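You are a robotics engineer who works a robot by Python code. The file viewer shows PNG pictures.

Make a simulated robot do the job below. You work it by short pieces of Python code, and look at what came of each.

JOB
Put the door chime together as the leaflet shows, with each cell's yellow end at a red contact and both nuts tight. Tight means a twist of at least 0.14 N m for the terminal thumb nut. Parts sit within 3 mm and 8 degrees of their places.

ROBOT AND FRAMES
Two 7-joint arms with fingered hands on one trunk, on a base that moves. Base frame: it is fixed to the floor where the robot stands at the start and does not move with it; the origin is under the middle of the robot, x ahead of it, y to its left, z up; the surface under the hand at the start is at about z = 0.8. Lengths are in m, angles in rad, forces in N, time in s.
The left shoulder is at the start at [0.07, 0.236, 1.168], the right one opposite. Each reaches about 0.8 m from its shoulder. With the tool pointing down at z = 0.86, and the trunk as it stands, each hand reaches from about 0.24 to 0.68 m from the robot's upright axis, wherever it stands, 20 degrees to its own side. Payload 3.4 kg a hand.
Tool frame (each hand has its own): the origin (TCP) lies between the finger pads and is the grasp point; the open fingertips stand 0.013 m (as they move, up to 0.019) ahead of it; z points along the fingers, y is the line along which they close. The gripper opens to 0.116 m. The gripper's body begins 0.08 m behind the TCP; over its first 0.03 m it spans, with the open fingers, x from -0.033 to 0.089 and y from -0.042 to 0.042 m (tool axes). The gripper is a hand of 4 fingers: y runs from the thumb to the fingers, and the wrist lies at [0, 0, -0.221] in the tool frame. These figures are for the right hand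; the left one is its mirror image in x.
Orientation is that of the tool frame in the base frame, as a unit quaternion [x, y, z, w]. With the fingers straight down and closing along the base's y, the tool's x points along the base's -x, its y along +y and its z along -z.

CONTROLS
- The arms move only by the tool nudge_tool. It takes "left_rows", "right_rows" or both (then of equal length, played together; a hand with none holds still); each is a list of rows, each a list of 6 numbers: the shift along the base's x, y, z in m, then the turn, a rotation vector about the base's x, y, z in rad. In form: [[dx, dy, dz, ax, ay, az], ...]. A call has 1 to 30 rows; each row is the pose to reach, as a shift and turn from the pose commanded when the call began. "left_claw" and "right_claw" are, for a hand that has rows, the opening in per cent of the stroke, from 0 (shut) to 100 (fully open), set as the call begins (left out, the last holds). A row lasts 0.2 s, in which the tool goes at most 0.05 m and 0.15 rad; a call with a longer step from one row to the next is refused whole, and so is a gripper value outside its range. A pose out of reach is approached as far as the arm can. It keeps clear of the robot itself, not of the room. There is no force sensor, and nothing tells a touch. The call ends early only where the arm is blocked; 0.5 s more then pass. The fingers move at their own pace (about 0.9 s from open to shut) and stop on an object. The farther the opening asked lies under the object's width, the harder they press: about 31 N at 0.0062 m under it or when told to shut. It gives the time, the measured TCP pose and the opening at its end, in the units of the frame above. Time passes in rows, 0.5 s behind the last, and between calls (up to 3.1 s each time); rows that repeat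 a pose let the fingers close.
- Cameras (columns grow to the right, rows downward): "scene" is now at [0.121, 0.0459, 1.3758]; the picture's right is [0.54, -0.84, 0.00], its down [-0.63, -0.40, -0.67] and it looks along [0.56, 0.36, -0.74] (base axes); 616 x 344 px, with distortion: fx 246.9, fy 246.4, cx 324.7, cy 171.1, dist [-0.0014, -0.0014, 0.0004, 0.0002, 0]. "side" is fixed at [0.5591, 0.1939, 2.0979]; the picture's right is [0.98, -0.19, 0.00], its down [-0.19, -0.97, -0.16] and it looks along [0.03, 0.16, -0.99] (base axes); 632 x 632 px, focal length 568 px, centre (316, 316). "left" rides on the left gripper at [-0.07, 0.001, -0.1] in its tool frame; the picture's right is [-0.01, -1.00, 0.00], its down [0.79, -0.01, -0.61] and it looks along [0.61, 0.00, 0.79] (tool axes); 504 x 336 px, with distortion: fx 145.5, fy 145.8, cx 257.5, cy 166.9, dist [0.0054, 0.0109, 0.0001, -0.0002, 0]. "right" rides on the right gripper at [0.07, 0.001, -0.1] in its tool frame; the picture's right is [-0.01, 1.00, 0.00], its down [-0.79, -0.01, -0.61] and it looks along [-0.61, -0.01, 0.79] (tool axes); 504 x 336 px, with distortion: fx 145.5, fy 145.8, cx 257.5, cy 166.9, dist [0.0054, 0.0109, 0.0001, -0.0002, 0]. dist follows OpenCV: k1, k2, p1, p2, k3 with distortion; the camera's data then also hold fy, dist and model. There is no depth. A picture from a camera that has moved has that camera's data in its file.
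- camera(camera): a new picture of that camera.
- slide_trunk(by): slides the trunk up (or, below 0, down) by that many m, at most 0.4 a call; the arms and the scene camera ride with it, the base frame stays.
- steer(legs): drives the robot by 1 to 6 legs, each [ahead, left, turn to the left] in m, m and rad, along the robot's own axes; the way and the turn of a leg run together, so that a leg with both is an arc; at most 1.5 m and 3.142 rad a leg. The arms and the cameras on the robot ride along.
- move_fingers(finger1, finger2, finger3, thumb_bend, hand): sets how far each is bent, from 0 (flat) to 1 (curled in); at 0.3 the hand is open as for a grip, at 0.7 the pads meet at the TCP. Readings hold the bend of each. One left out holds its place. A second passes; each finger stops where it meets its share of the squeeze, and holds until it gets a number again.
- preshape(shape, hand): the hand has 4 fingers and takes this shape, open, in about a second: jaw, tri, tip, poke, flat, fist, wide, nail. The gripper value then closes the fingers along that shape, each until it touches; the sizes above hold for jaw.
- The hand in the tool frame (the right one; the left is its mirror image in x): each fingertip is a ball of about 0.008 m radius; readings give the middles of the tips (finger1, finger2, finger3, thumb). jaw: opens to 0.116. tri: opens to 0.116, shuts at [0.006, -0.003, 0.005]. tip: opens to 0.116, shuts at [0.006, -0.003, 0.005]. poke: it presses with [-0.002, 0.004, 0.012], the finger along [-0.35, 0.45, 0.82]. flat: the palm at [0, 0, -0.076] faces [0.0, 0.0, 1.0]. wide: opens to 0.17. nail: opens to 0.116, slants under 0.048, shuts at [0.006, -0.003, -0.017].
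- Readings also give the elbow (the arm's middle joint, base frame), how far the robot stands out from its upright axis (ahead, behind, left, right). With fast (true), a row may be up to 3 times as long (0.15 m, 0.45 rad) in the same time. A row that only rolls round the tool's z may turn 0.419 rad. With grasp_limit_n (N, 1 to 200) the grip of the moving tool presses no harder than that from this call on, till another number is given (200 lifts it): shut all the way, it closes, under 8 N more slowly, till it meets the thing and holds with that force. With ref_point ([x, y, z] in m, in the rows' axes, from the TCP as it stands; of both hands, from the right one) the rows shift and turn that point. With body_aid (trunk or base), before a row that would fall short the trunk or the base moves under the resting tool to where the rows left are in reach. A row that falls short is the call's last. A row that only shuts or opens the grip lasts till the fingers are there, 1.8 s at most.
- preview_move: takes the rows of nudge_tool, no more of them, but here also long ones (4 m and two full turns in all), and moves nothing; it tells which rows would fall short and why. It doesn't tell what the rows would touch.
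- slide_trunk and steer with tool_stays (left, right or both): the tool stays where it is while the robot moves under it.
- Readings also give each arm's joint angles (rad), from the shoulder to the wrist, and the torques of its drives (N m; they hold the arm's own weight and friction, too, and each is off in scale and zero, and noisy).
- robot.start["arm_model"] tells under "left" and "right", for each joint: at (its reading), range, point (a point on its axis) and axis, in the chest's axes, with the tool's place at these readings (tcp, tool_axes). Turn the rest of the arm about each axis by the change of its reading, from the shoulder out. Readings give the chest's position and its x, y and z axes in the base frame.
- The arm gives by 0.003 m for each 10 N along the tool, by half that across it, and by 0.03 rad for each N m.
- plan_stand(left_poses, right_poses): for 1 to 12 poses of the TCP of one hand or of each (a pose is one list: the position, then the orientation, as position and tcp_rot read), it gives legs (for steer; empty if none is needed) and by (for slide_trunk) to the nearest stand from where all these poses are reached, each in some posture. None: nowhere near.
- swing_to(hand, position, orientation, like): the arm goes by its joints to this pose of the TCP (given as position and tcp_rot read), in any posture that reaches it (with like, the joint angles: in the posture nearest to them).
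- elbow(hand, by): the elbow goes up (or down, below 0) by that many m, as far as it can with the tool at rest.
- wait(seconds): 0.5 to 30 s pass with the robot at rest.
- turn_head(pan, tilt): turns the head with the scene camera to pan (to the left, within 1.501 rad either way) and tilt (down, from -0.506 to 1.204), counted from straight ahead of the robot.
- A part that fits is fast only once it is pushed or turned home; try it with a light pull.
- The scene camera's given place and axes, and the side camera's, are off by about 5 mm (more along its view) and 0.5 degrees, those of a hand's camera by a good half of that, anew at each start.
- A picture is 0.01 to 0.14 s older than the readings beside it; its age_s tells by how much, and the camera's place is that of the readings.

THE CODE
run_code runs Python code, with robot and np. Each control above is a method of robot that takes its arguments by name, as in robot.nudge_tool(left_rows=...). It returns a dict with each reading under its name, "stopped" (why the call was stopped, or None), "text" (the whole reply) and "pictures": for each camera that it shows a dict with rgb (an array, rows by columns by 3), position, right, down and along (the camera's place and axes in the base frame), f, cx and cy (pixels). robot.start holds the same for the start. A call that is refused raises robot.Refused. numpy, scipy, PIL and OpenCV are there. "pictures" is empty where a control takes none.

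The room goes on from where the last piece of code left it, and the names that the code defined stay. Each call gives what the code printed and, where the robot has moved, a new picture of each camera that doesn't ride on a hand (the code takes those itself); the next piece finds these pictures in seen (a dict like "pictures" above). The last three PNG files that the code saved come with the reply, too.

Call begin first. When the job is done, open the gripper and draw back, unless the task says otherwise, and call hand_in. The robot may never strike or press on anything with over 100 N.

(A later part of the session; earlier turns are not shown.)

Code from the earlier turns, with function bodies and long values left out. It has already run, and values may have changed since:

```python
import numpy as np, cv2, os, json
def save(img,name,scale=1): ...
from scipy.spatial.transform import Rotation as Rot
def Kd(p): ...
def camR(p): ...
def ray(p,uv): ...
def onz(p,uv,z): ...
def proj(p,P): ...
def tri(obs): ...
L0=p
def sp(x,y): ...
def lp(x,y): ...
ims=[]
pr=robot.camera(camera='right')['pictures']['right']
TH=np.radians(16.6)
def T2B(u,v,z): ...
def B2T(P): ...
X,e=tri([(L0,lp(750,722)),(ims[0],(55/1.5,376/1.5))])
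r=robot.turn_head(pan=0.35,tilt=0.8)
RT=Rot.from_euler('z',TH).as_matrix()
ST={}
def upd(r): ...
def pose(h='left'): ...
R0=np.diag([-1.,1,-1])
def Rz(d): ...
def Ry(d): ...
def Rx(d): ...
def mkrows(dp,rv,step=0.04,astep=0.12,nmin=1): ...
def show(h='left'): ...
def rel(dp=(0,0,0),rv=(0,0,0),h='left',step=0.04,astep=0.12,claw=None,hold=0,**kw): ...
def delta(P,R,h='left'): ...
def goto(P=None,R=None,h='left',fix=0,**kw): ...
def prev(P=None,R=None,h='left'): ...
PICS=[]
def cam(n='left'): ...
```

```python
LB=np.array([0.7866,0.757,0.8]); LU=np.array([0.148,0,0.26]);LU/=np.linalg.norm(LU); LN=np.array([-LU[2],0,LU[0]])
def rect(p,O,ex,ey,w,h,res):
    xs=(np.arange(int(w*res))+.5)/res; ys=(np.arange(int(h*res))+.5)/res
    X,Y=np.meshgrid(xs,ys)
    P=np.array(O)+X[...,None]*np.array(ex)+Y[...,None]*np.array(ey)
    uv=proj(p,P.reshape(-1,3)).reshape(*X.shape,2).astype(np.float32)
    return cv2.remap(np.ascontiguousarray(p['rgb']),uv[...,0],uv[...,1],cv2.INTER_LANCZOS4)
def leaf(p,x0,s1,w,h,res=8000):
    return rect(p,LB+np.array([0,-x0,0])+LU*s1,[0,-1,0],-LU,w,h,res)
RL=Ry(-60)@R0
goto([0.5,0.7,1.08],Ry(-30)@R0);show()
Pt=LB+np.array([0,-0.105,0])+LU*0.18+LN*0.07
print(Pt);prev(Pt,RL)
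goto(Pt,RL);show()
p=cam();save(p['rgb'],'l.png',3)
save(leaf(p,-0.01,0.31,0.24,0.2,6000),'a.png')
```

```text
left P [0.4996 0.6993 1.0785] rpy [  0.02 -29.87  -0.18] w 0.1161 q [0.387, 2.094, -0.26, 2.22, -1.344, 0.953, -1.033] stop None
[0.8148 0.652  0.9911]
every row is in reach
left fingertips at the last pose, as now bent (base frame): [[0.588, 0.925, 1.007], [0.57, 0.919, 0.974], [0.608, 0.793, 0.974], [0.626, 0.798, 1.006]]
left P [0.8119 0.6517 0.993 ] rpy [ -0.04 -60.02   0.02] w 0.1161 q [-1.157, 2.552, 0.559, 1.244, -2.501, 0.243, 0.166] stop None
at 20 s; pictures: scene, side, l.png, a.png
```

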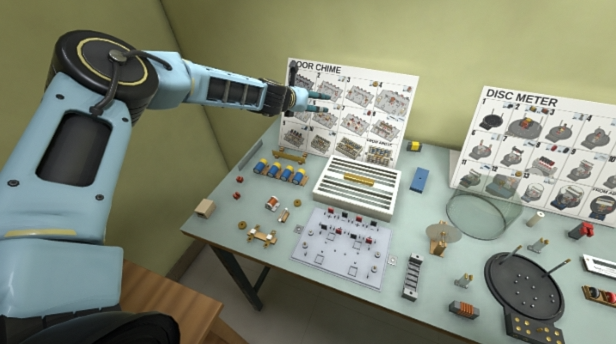

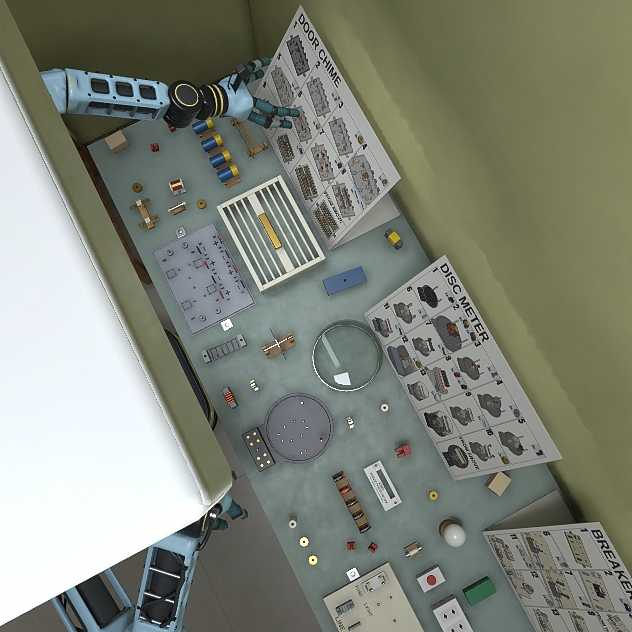

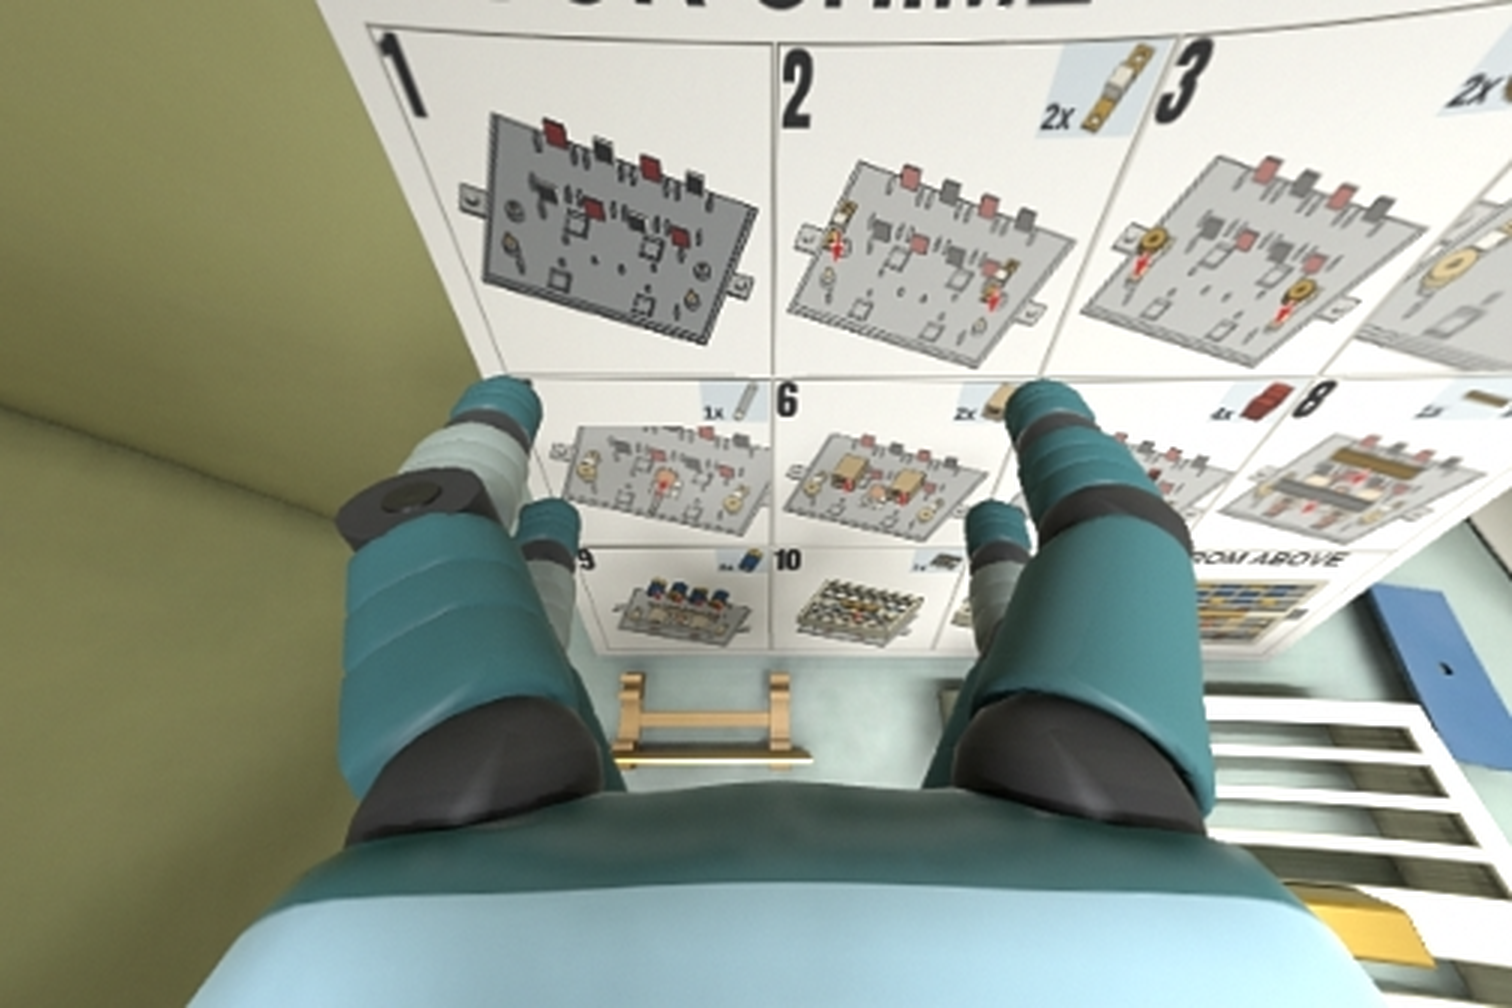

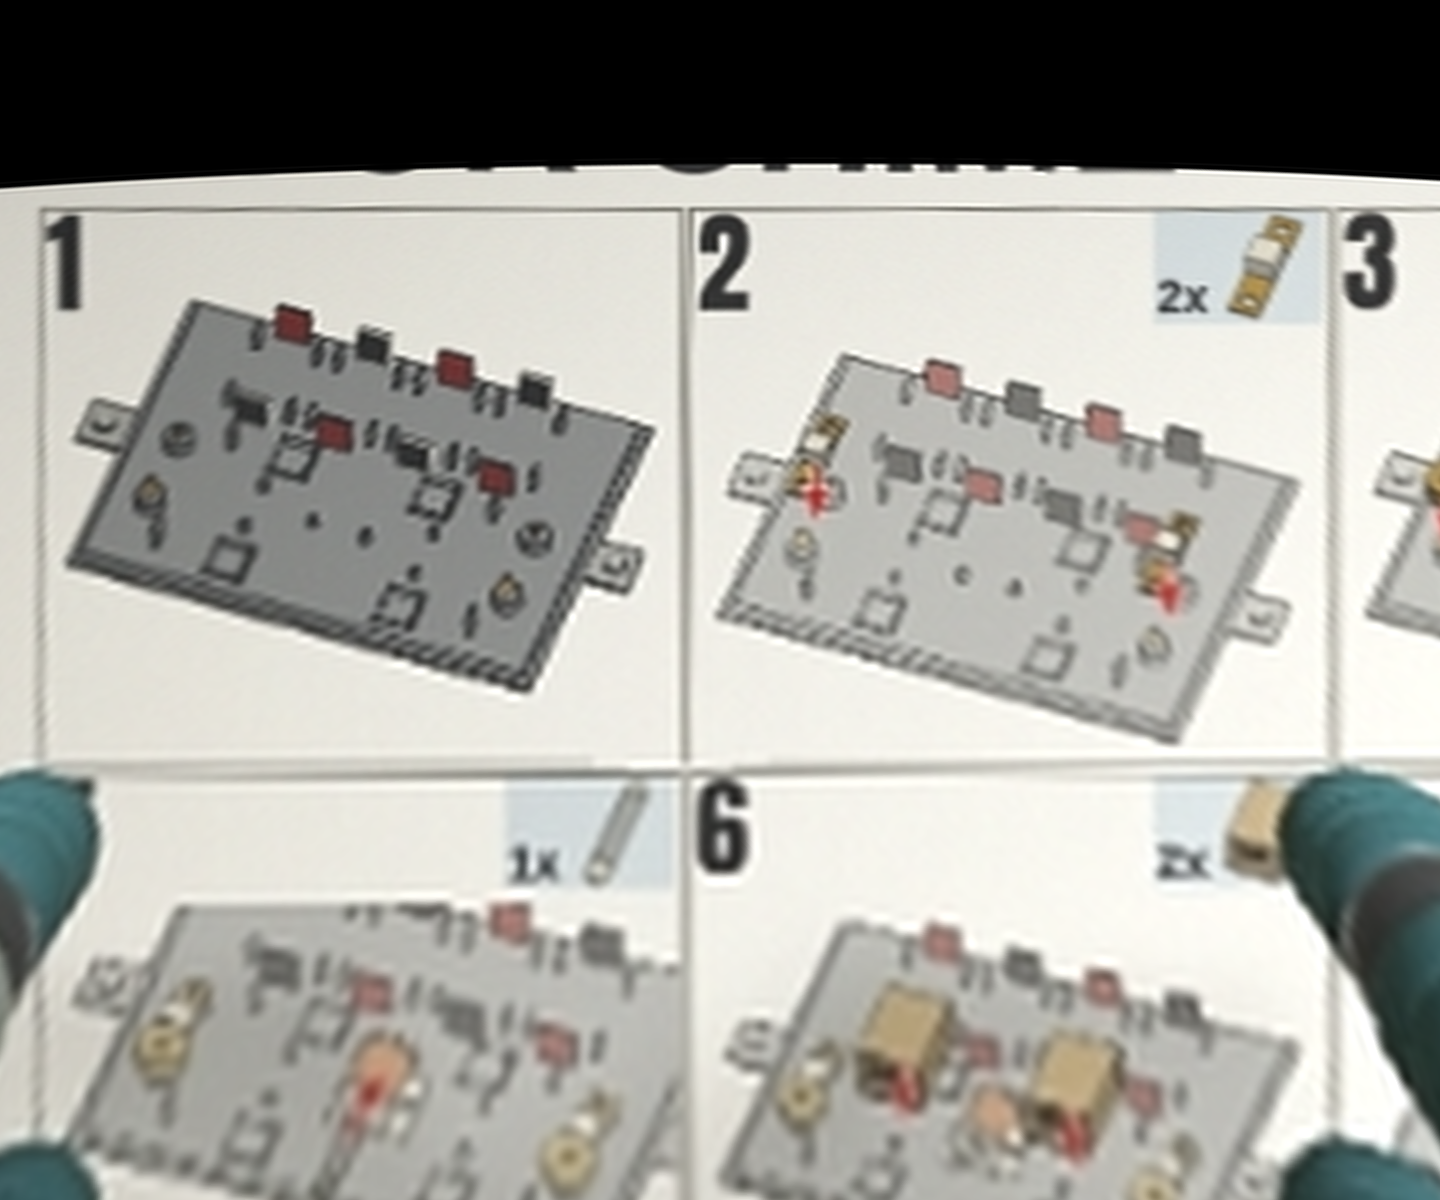

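```python
XC=[0.051,0.159,0.267,0.375]; SC=[0.228,0.134,0.045]
LP={}
def readpanel(i,j,ds=-0.045,n=0.04,R=RL):
    Pt=LB+np.array([0,-XC[j],0])+LU*(SC[i]+ds)+LN*n
    r=goto(Pt,R);show()
    p=cam();LP[i,j]=p
    return leaf(p,XC[j]-0.058,SC[i]+0.052,0.116,0.104,9000)
for j in (1,2,3):
    save(readpanel(0,j),f'p{j}.png')
```

```text
left P [0.8126 0.6523 0.9925] rpy [ -0.04 -60.02   0.02] w 0.1161 q [-1.157, 2.545, 0.562, 1.25, -2.506, 0.244, 0.166] stop None
left P [0.8132 0.6456 0.9931] rpy [ -0.17 -60.07   0.25] w 0.1161 q [-1.155, 2.553, 0.565, 1.257, -2.501, 0.258, 0.168] stop None
left P [0.8126 0.6412 0.994 ] rpy [ -0.04 -60.02   0.02] w 0.1161 q [-1.154, 2.557, 0.571, 1.265, -2.501, 0.271, 0.169] stop None
at 23 s; pictures: scene, side, p1.png, p2.png, p3.png
```

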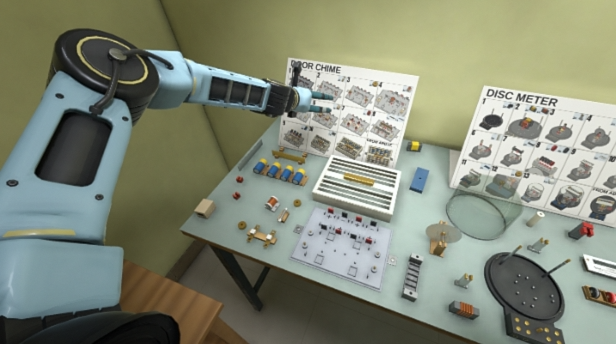

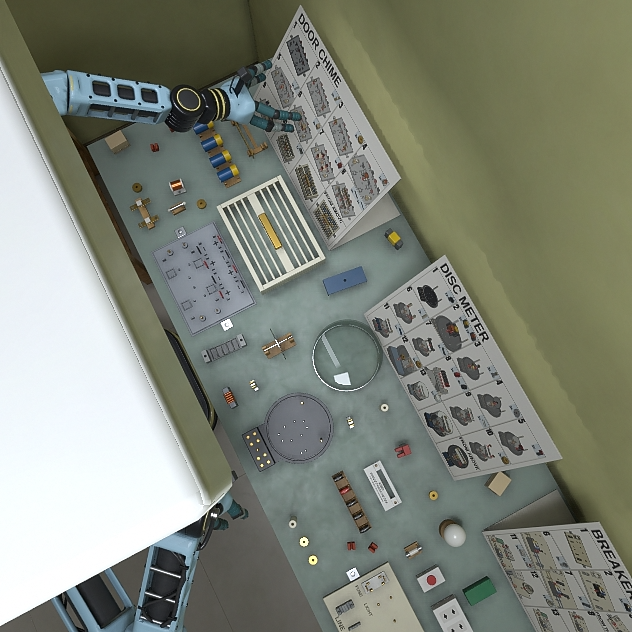

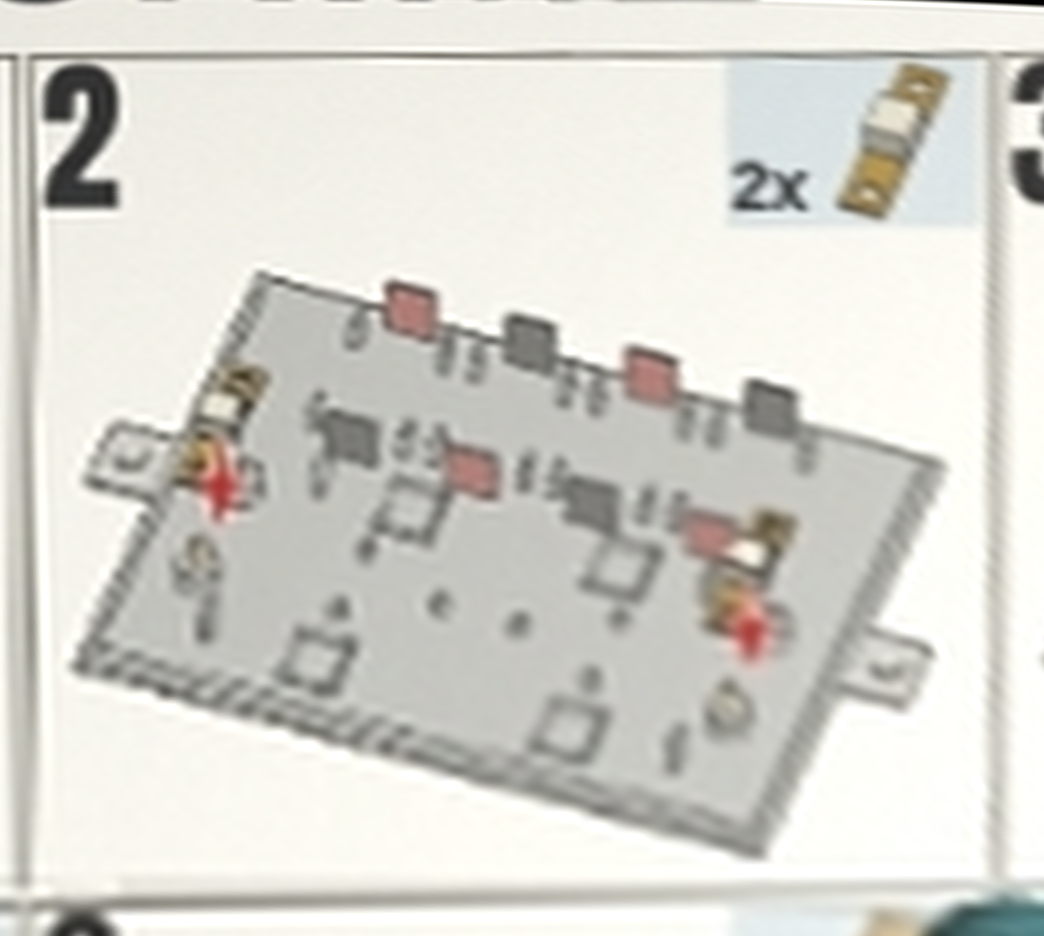

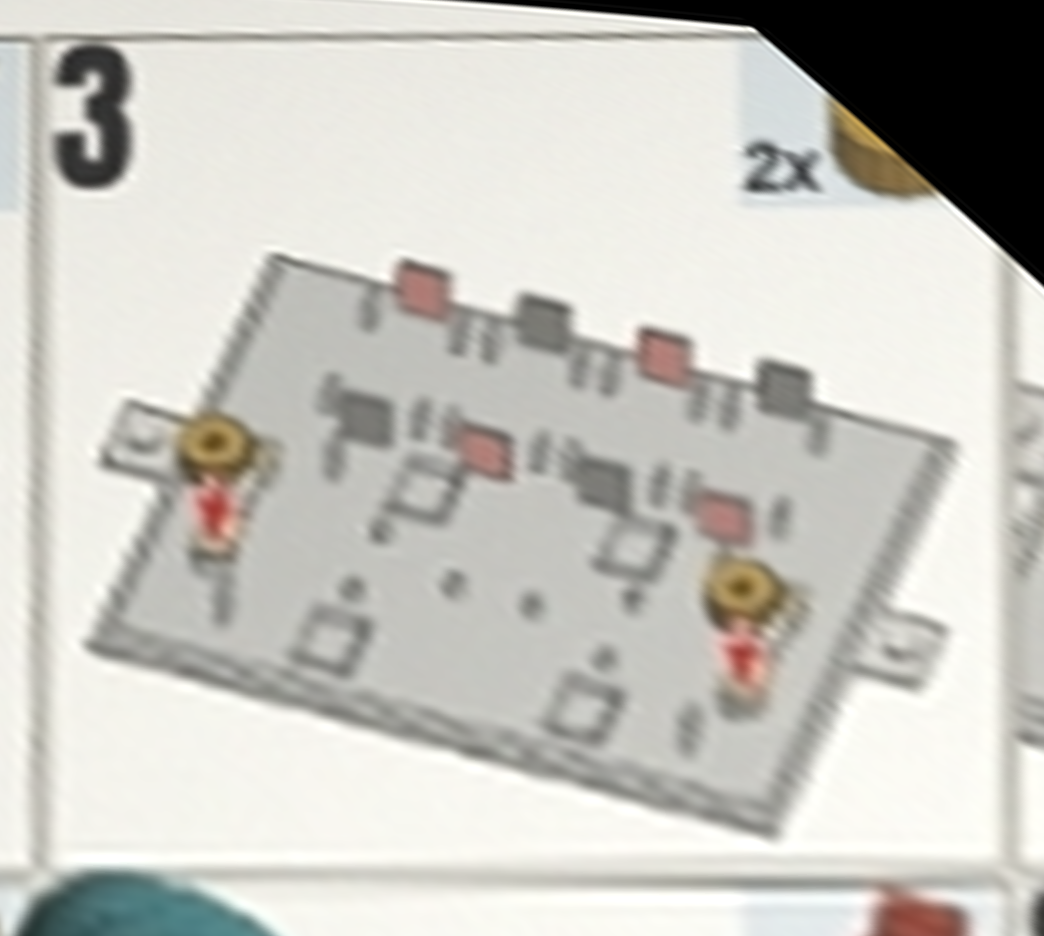

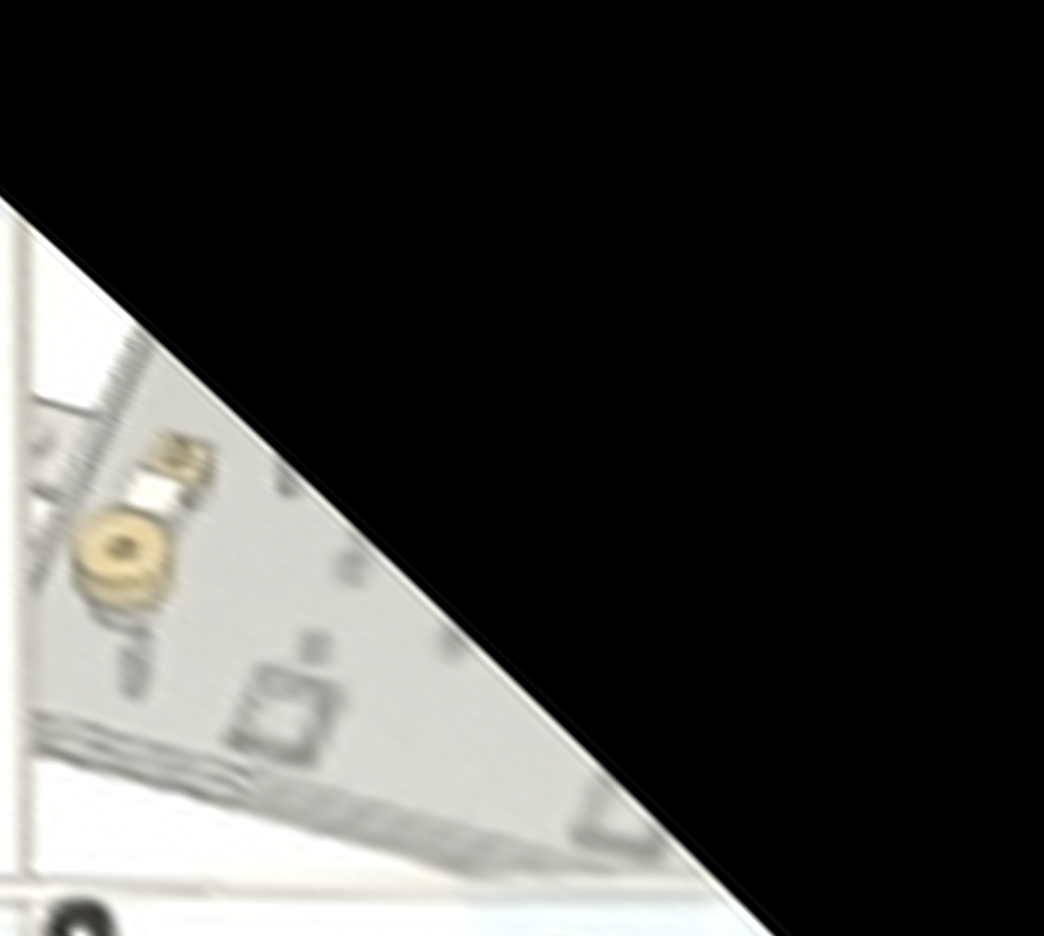

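```python
from scipy.optimize import least_squares
AM=robot.start['arm_model']
def fk_chest(q,h='left',full=False):
    m=AM[h]; R=np.eye(3);t=np.zeros(3);pts=[]
    for i in range(7):
        a=np.array(m['axis'][i]);a=a/np.linalg.norm(a);pt=np.array(m['point'][i])
        pts.append(R@pt+t)
        Ri=Rot.from_rotvec(a*(q[i]-m['at'][i])).as_matrix()
        t=t+R@(pt-Ri@pt);R=R@Ri
    P=R@np.array(m['tcp'])+t; Rt=R@np.array(m['tool_axes']).T
    return (P,Rt,np.array(pts)) if full else (P,Rt)
def chest(): return RT.T@np.array(ST['chest position']),RT.T@np.array(ST['chest axes']).T
def fk(q,h='left',ch=None,full=False):
    c,A=ch or chest();P,R,pts=fk_chest(q,h,True)
    if full: return c+A@P,A@R,c+pts@A.T
    return c+A@P,A@R
def ik(P,R,q0,h='left',ch=None,wm=0.002):
    rg=np.array(AM[h]['range']);mid=rg.mean(1);hw=(rg[:,1]-rg[:,0])/2
    def f(q):
        p,r=fk(q,h,ch)
        return np.r_[p-P,0.3*Rot.from_matrix(r@R.T).as_rotvec(),wm*((q-mid)/hw)**4]
    s=least_squares(f,np.clip(q0,rg[:,0]+1e-3,rg[:,1]-1e-3),bounds=(rg[:,0],rg[:,1]))
    q=s.x; return q,np.linalg.norm(s.fun[:6]),np.min(np.minimum(q-rg[:,0],rg[:,1]-q))
def iks(P,R,h='left',n=12,ch=None):
    rg=np.array(AM[h]['range']);out=[];rs=np.random.RandomState(0)
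    for i in range(n):
        q,e,m=ik(np.array(P,float),R,rs.uniform(rg[:,0],rg[:,1]),h,ch)
        if e<0.002 and not any(np.abs(q-o[0]).max()<0.15 for o in out): out.append((q,e,m))
    for q,e,m in out: print(q.round(2),'margin %.2f'%m,'elbow',fk(q,h,ch,True)[2][3].round(2))
    return out
print(fk(ST['left_joint angles'])[0],pose()[0])
r=goto([0.62,0.62,1.08],Ry(-45)@R0);show();print(r['text'])
for P,R in [(LB+np.array([0,-XC[3],0])+LU*0.18+LN*0.04,RL),(LB+np.array([0,-XC[0],0])+LU*0.08+LN*0.04,RL),([0.46,0.5,0.82],R0),([0.46,0.5,0.82],Rz(-90)@R0),([0.46,0.5,0.82],Rz(90)@R0),([0.46,0.5,0.82],Rz(180)@R0)]:
    print(P);iks(P,R)
```

```text
[0.8097 0.6412 0.9957] [0.8126 0.6412 0.994 ]
left P [0.62   0.6201 1.0786] rpy [  0.01 -45.3    0.09] w 0.1161 q [-0.363, 2.218, 0.354, 2.082, -1.815, 0.689, -0.456] stop None
time_s: 24.6
left_position: [0.417, 0.7714, 1.0786]
left_tcp_rot: [-0.134, 0.913, 0.056, 0.381]
left_width: 0.1161
left_shape: jaw
left_bend: [0.3, 0.3, 0.3, 0.3]
left_fingertips: [[-0.019, 0.0657, 0.0049], [0.0185, 0.0659, 0.0051], [0.0187, -0.0657, 0.0052], [-0.0195, -0.066, 0.0055]]
left_joint angles: [-0.363, 2.218, 0.354, 2.082, -1.815, 0.689, -0.456]
left_joint torques: [8.92, 5.98, 4.87, -2.71, -0.28, -0.22, 0.03]
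left_elbow: [-0.0164, 0.8053, 1.3245]
right_position: [0.3652, 0.1067, 1.1198]
right_tcp_rot: [-0.145, 0.989, 0.0, -0.001]
right_width: 0.1159
right_shape: jaw
right_bend: [0.3, 0.3, 0.3, 0.3]
right_fingertips: [[0.0184, 0.0661, 0.0055], [-0.0187, 0.0664, 0.0052], [-0.0201, -0.0659, 0.0053], [0.0181, -0.0658, 0.0047]]
right_joint angles: [2.136, 1.487, -1.543, 2.196, 1.983, -2.012, -0.766]
right_joint torques: [5.27, -4.11, 5.36, -1.57, -0.08, -0.06, -0.07]
right_elbow: [0.2178, -0.1206, 1.2024]
left joints allow a turn about the tool's z of: [2.618, -3.491]
trunk travel left (down, up): [-0.68, 0.26]
robot x, y, heading: [-0.0377, 0.3323, 0.291]
stands out: [0.591, 0.263, 0.526, 0.571]
chest position: [-0.0343, 0.3314, 1.1738]
chest axes: [[0.9579, 0.2872, -0.002], [-0.2872, 0.9579, 0.0002], [0.0019, 0.0004, 1.0]]
head pan, tilt: [0.351, 0.799]
[0.8409 0.382  0.9762]
[ 1.55  0.05 -1.94  0.77 -2.37  0.68 -0.23] margin 0.45 elbow [0.4  0.55 1.16]
[ 1.11 -0.05 -0.78  0.77  0.01 -0.84  2.35] margin 0.35 elbow [0.38 0.53 1.07]
[0.7914 0.706  0.8893]
[ 0.91  0.8  -1.01  1.1  -2.44  0.42 -1.05] margin 0.42 elbow [0.3  0.74 1.06]
[ 0.61  0.42 -0.13  1.1   0.54 -0.66  1.44] margin 0.82 elbow [0.3  0.67 0.99]
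[ 1.66 -0.1   2.41  1.1   2.58  0.64  2.71] margin 0.15 elbow [0.4  0.55 1.18]
[ 1.63  0.74 -2.36  1.1  -0.05 -0.2  -2.53] margin 0.20 elbow [0.35 0.73 1.17]
[ 1.48 -0.24  2.04  1.1  -0.42 -0.74 -0.16] margin 0.16 elbow [0.4  0.52 1.14]
[0.46, 0.5, 0.82]
[-1.15  2.57  0.63  2.   -1.49  0.8  -0.36] margin 0.00 elbow [0.36 0.7  1.25]
[ 1.29  0.89 -1.69  2.   -1.87  1.34 -0.42] margin 0.52 elbow [0.31 0.76 1.12]
[ 0.96  0.88 -1.31  2.    1.13 -1.53  2.65] margin 0.35 elbow [0.29 0.75 1.07]
[0.46, 0.5, 0.82]
[ 1.31  0.89 -1.71  2.   -1.87  1.33 -1.99] margin 0.52 elbow [0.32 0.76 1.12]
[ 1.24  0.89 -1.63  2.    1.25 -1.37  1.14] margin 0.52 elbow [0.31 0.76 1.11]
[-1.15  2.57  0.63  2.   -1.49  0.8  -1.93] margin 0.00 elbow [0.36 0.7  1.25]
[0.46, 0.5, 0.82]
[ 1.29  0.89 -1.69  2.   -1.87  1.34  1.15] margin 0.52 elbow [0.31 0.76 1.12]
[ 1.27  0.89 -1.66  2.    1.26 -1.36 -2.  ] margin 0.52 elbow [0.31 0.76 1.11]
[0.46, 0.5, 0.82]
[ 1.06  0.89 -1.43  2.   -1.97  1.47  2.67] margin 0.33 elbow [0.3  0.76 1.08]
[ 1.24  0.89 -1.63  2.    1.25 -1.37 -0.43] margin 0.52 elbow [0.31 0.76 1.11]
at 25 s; pictures: scene, side
```

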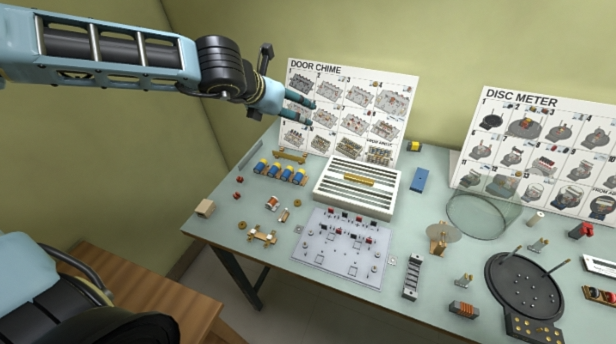

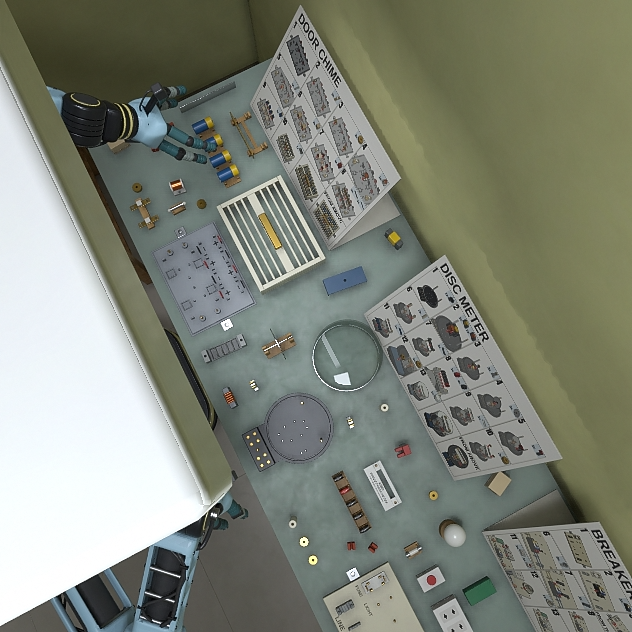

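```python
def swing(P,R,like,h='left'):
    r=upd(robot.swing_to(hand=h,position=list(map(float,RT@np.array(P))),orientation=list(map(float,Rot.from_matrix(RT@R).as_quat())),like=list(map(float,like))))
    show(h);return r
q,e,m=ik(np.array([0.6,0.62,1.08]),Ry(-45)@R0,np.array([1.29,0.89,-1.69,2.,-1.87,1.0,-0.42]));print(q,e,m)
r=swing([0.6,0.62,1.08],Ry(-45)@R0,q)
print(ST['left_elbow'],ST['chest position'])
```

```text
[ 1.604   1.3335 -1.3965  2.1524 -2.0395  1.2087 -0.6808] 7.628483122712347e-06 0.36090584575236795
left P [0.5991 0.6203 1.0796] rpy [  0.15 -44.95  -0.1 ] w 0.1161 q [1.407, 1.319, -1.201, 2.164, -2.08, 1.243, -0.686] stop None
[-0.0224, 0.8531, 1.1753] [-0.0356, 0.3318, 1.1815]
at 28 s; pictures: scene, side
```

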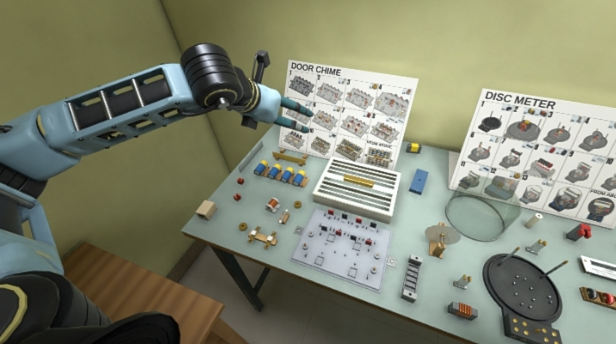

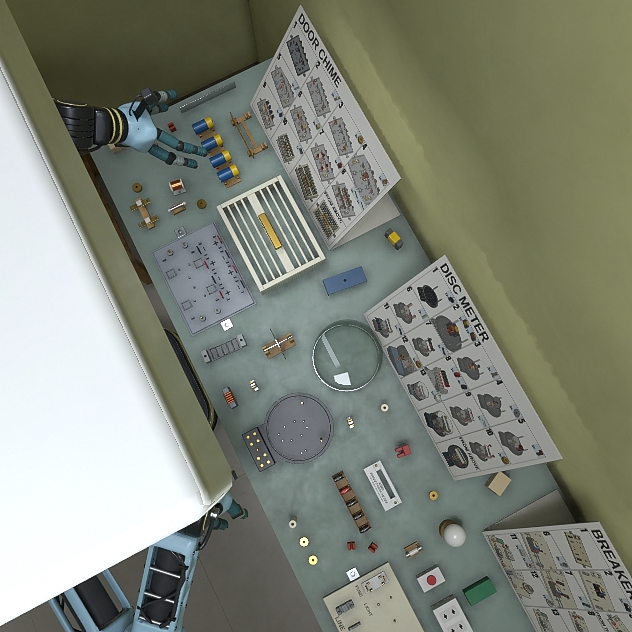

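```python
goto(LB+np.array([0,-XC[1],0])+LU*0.183+LN*0.09,RL);show()
for j in (1,2,3):
    save(readpanel(0,j),f'p{j}.png')
```

```text
left P [0.8001 0.5978 1.0045] rpy [ -0.44 -59.73   0.1 ] w 0.1161 q [1.271, 0.78, -1.318, 1.372, -2.529, 0.744, -0.668] stop None
left P [0.8413 0.5984 0.9771] rpy [ -0.03 -60.18   0.43] w 0.1161 q [1.274, 0.609, -1.333, 1.059, -2.503, 0.611, -0.752] stop None
left P [0.843  0.4886 0.9787] rpy [  0.07 -60.03  -0.18] w 0.1161 q [1.279, 0.379, -1.333, 1.012, -2.677, 0.749, -0.583] stop None
left P [0.8436 0.3817 0.9787] rpy [  0.27 -60.04  -0.29] w 0.1161 q [1.391, 0.068, -1.546, 0.761, -2.639, 0.764, -0.403] stop None
at 33 s; pictures: scene, side, p1.png, p2.png, p3.png
```

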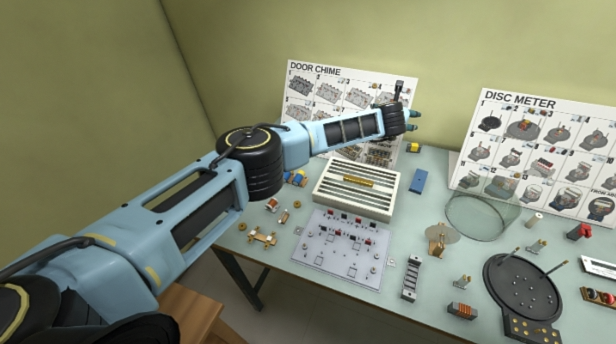

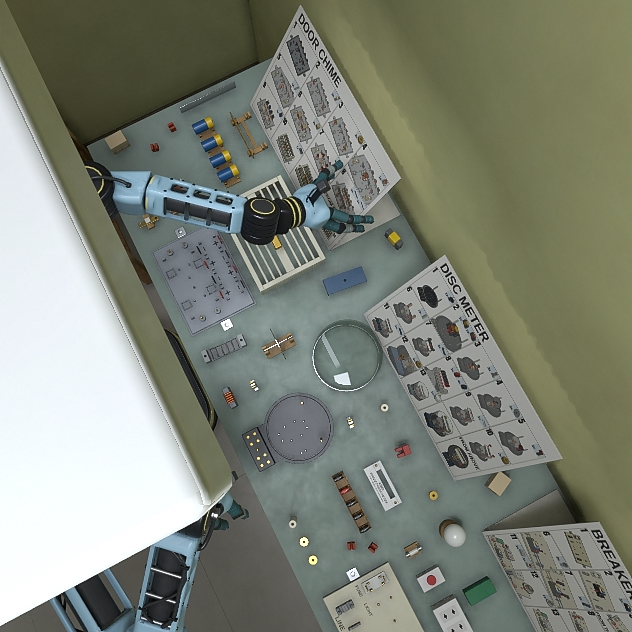

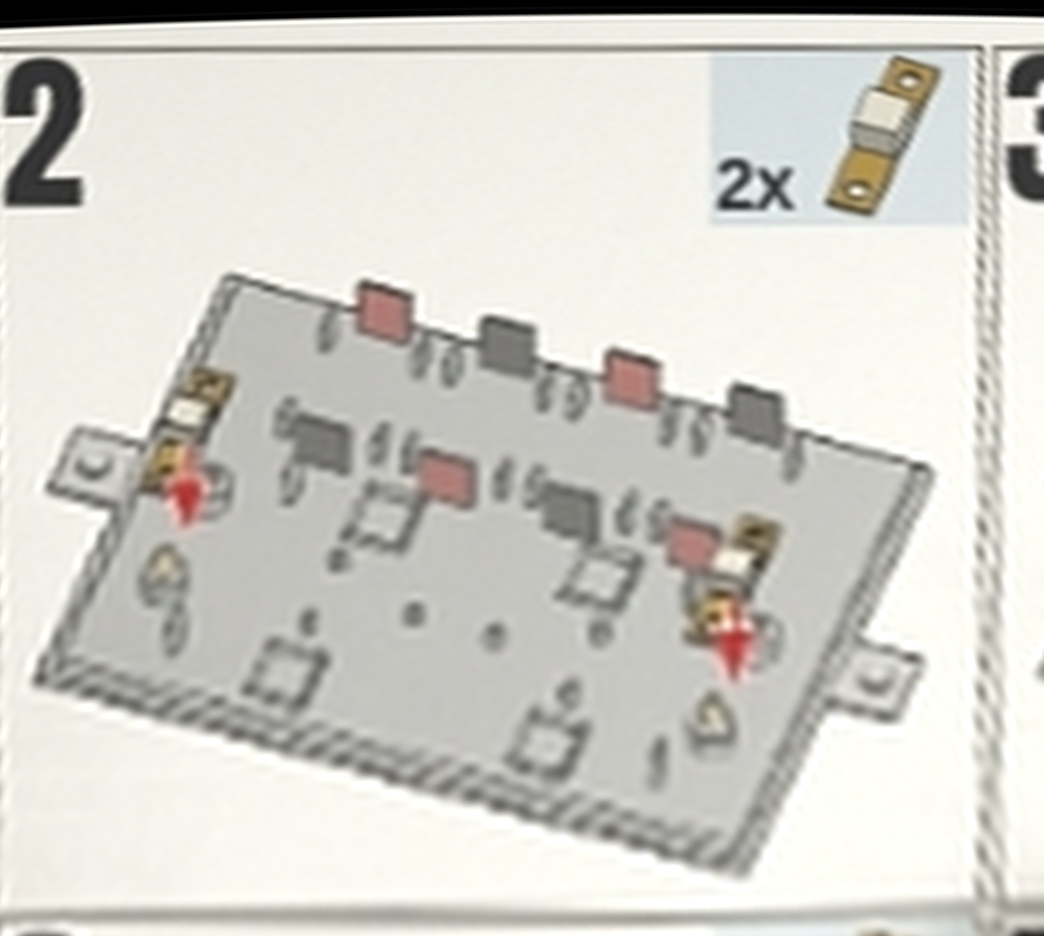

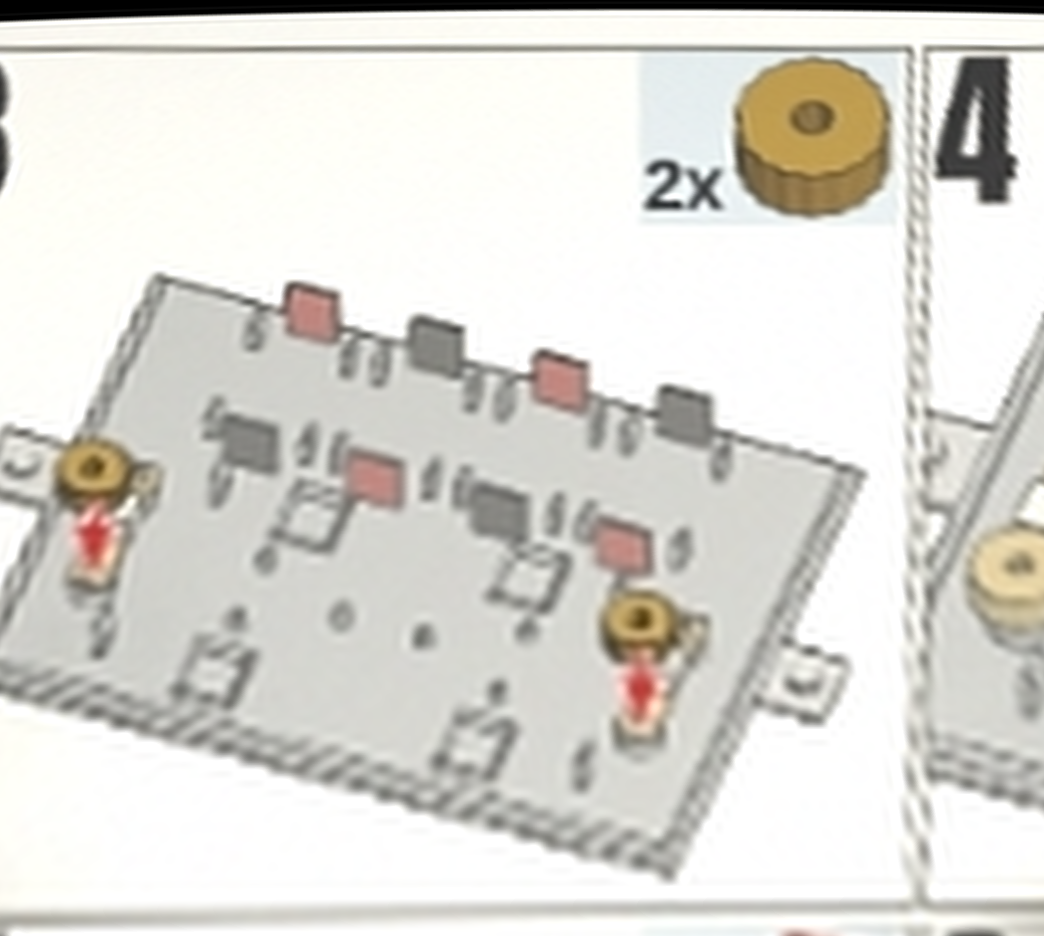

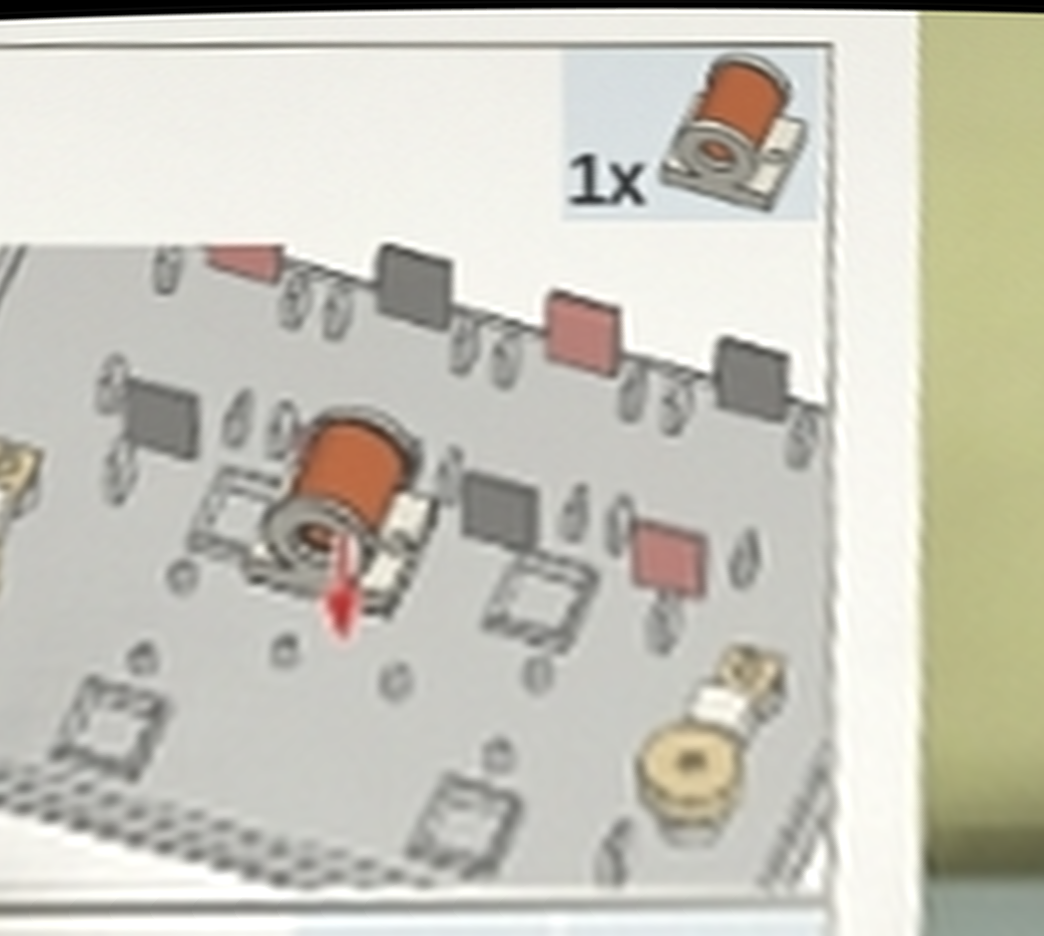

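```python
XC=[0.054,0.156,0.258,0.360]; SC=[0.227,0.133,0.042]
RL2=Ry(-55)@R0
for j in (3,2,1):
    save(readpanel(1,j,ds=-0.035,R=RL2),f'p{j}.png')
```

```text
left P [0.7998 0.3977 0.9078] rpy [  0.3  -55.17  -0.27] w 0.1161 q [1.323, 0.208, -1.648, 0.997, -2.669, 0.817, -0.258] stop None
left P [0.8012 0.4995 0.905 ] rpy [  0.02 -54.84  -0.17] w 0.1161 q [1.325, 0.487, -1.646, 1.164, -2.627, 0.717, -0.335] stop None
left P [0.7988 0.6008 0.903 ] rpy [ -0.52 -54.85   0.39] w 0.1161 q [1.328, 0.695, -1.669, 1.183, -2.524, 0.545, -0.463] stop None
at 38 s; pictures: scene, side, p3.png, p2.png, p1.png
```

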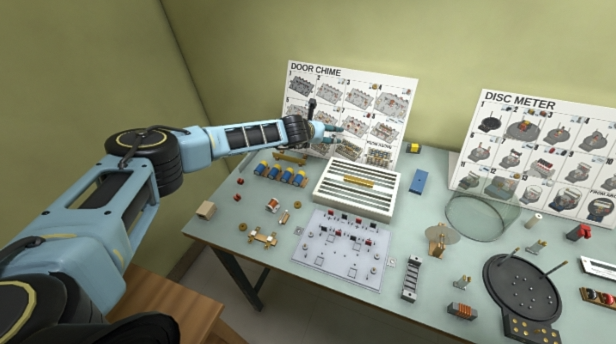

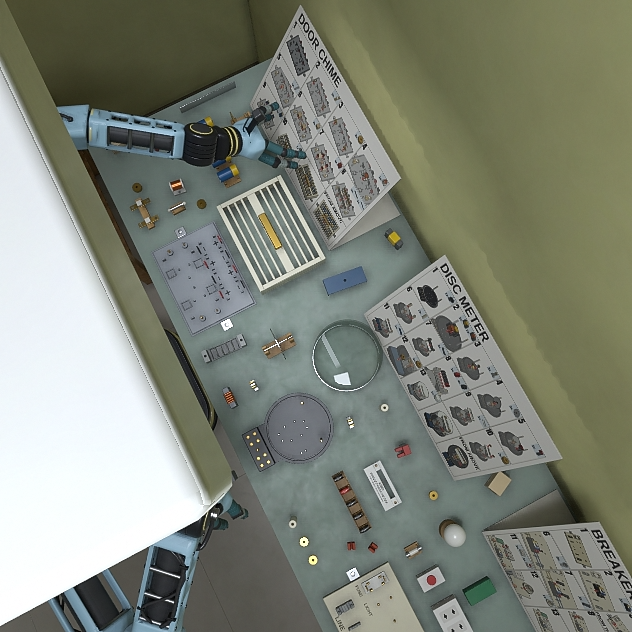

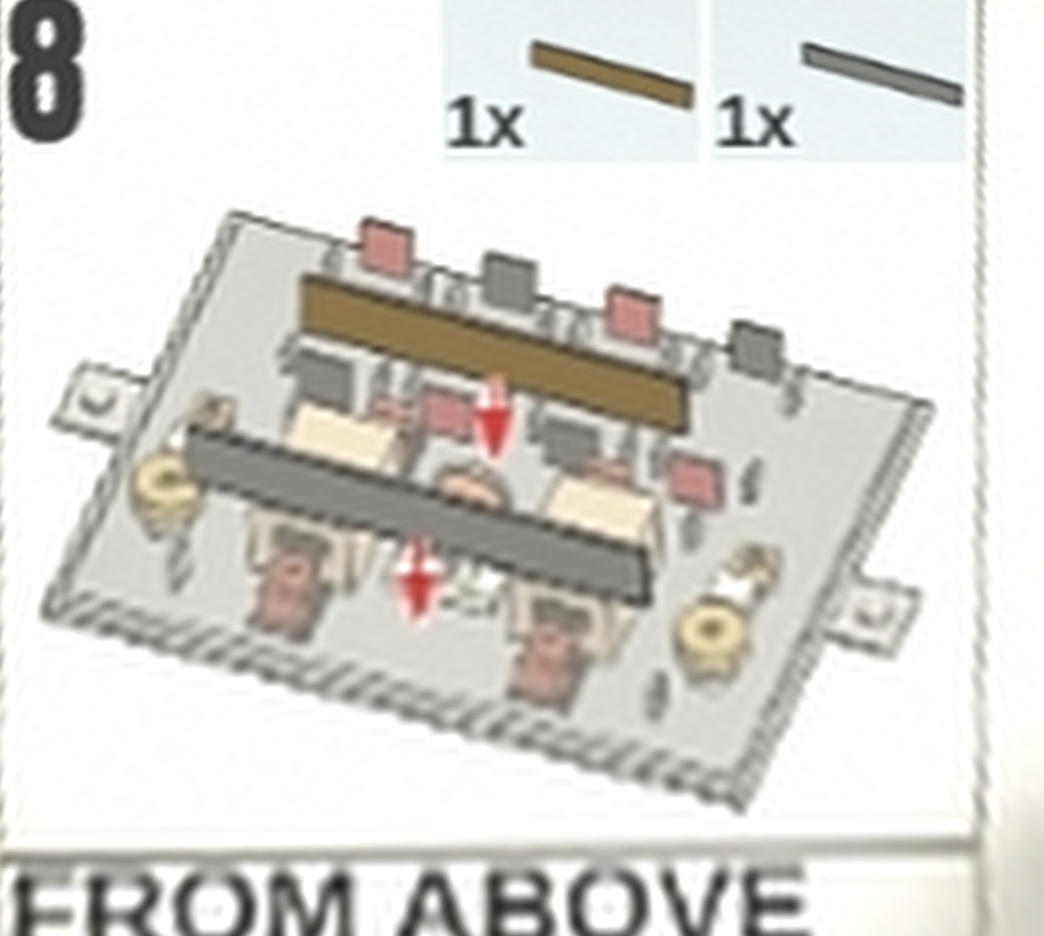

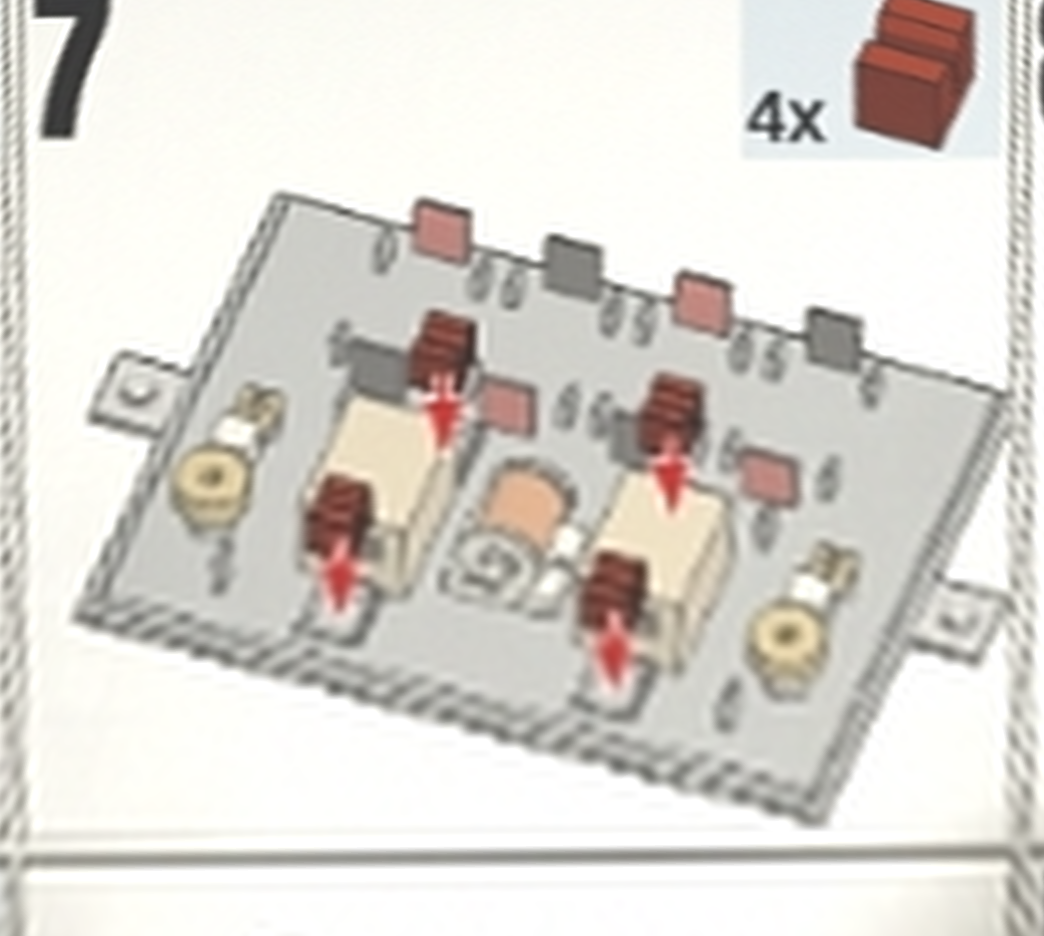

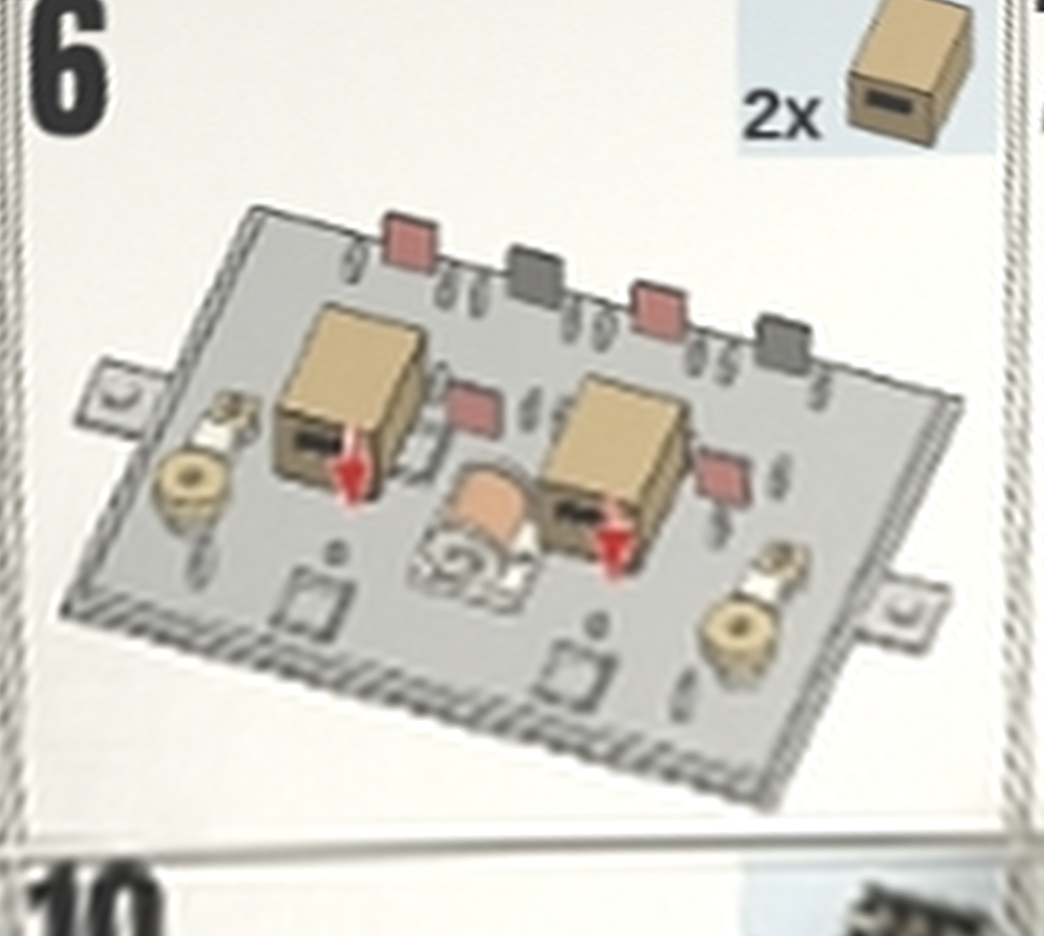

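```python
save(readpanel(1,0,ds=-0.035,R=RL2),'p0.png')
RL3=Ry(-42)@R0
for j in (0,1):
    save(readpanel(2,j,ds=0.005,n=0.04,R=RL3),f'p{j+1}.png')
```

```text
left P [0.8003 0.7045 0.9055] rpy [ -0.11 -55.3    0.47] w 0.1161 q [1.405, 0.808, -1.808, 1.052, -2.185, 0.323, -0.757] stop None
left P [0.7744 0.7017 0.8589] rpy [  0.03 -41.78  -0.25] w 0.1161 q [1.421, 0.745, -1.874, 0.962, -1.724, 0.471, -1.154] stop None
left P [0.7763 0.6022 0.8621] rpy [  0.18 -41.95  -0.05] w 0.1161 q [1.457, 0.625, -1.913, 1.107, -2.077, 0.571, -0.677] stop None
at 42 s; pictures: scene, side, p0.png, p1.png, p2.png
```

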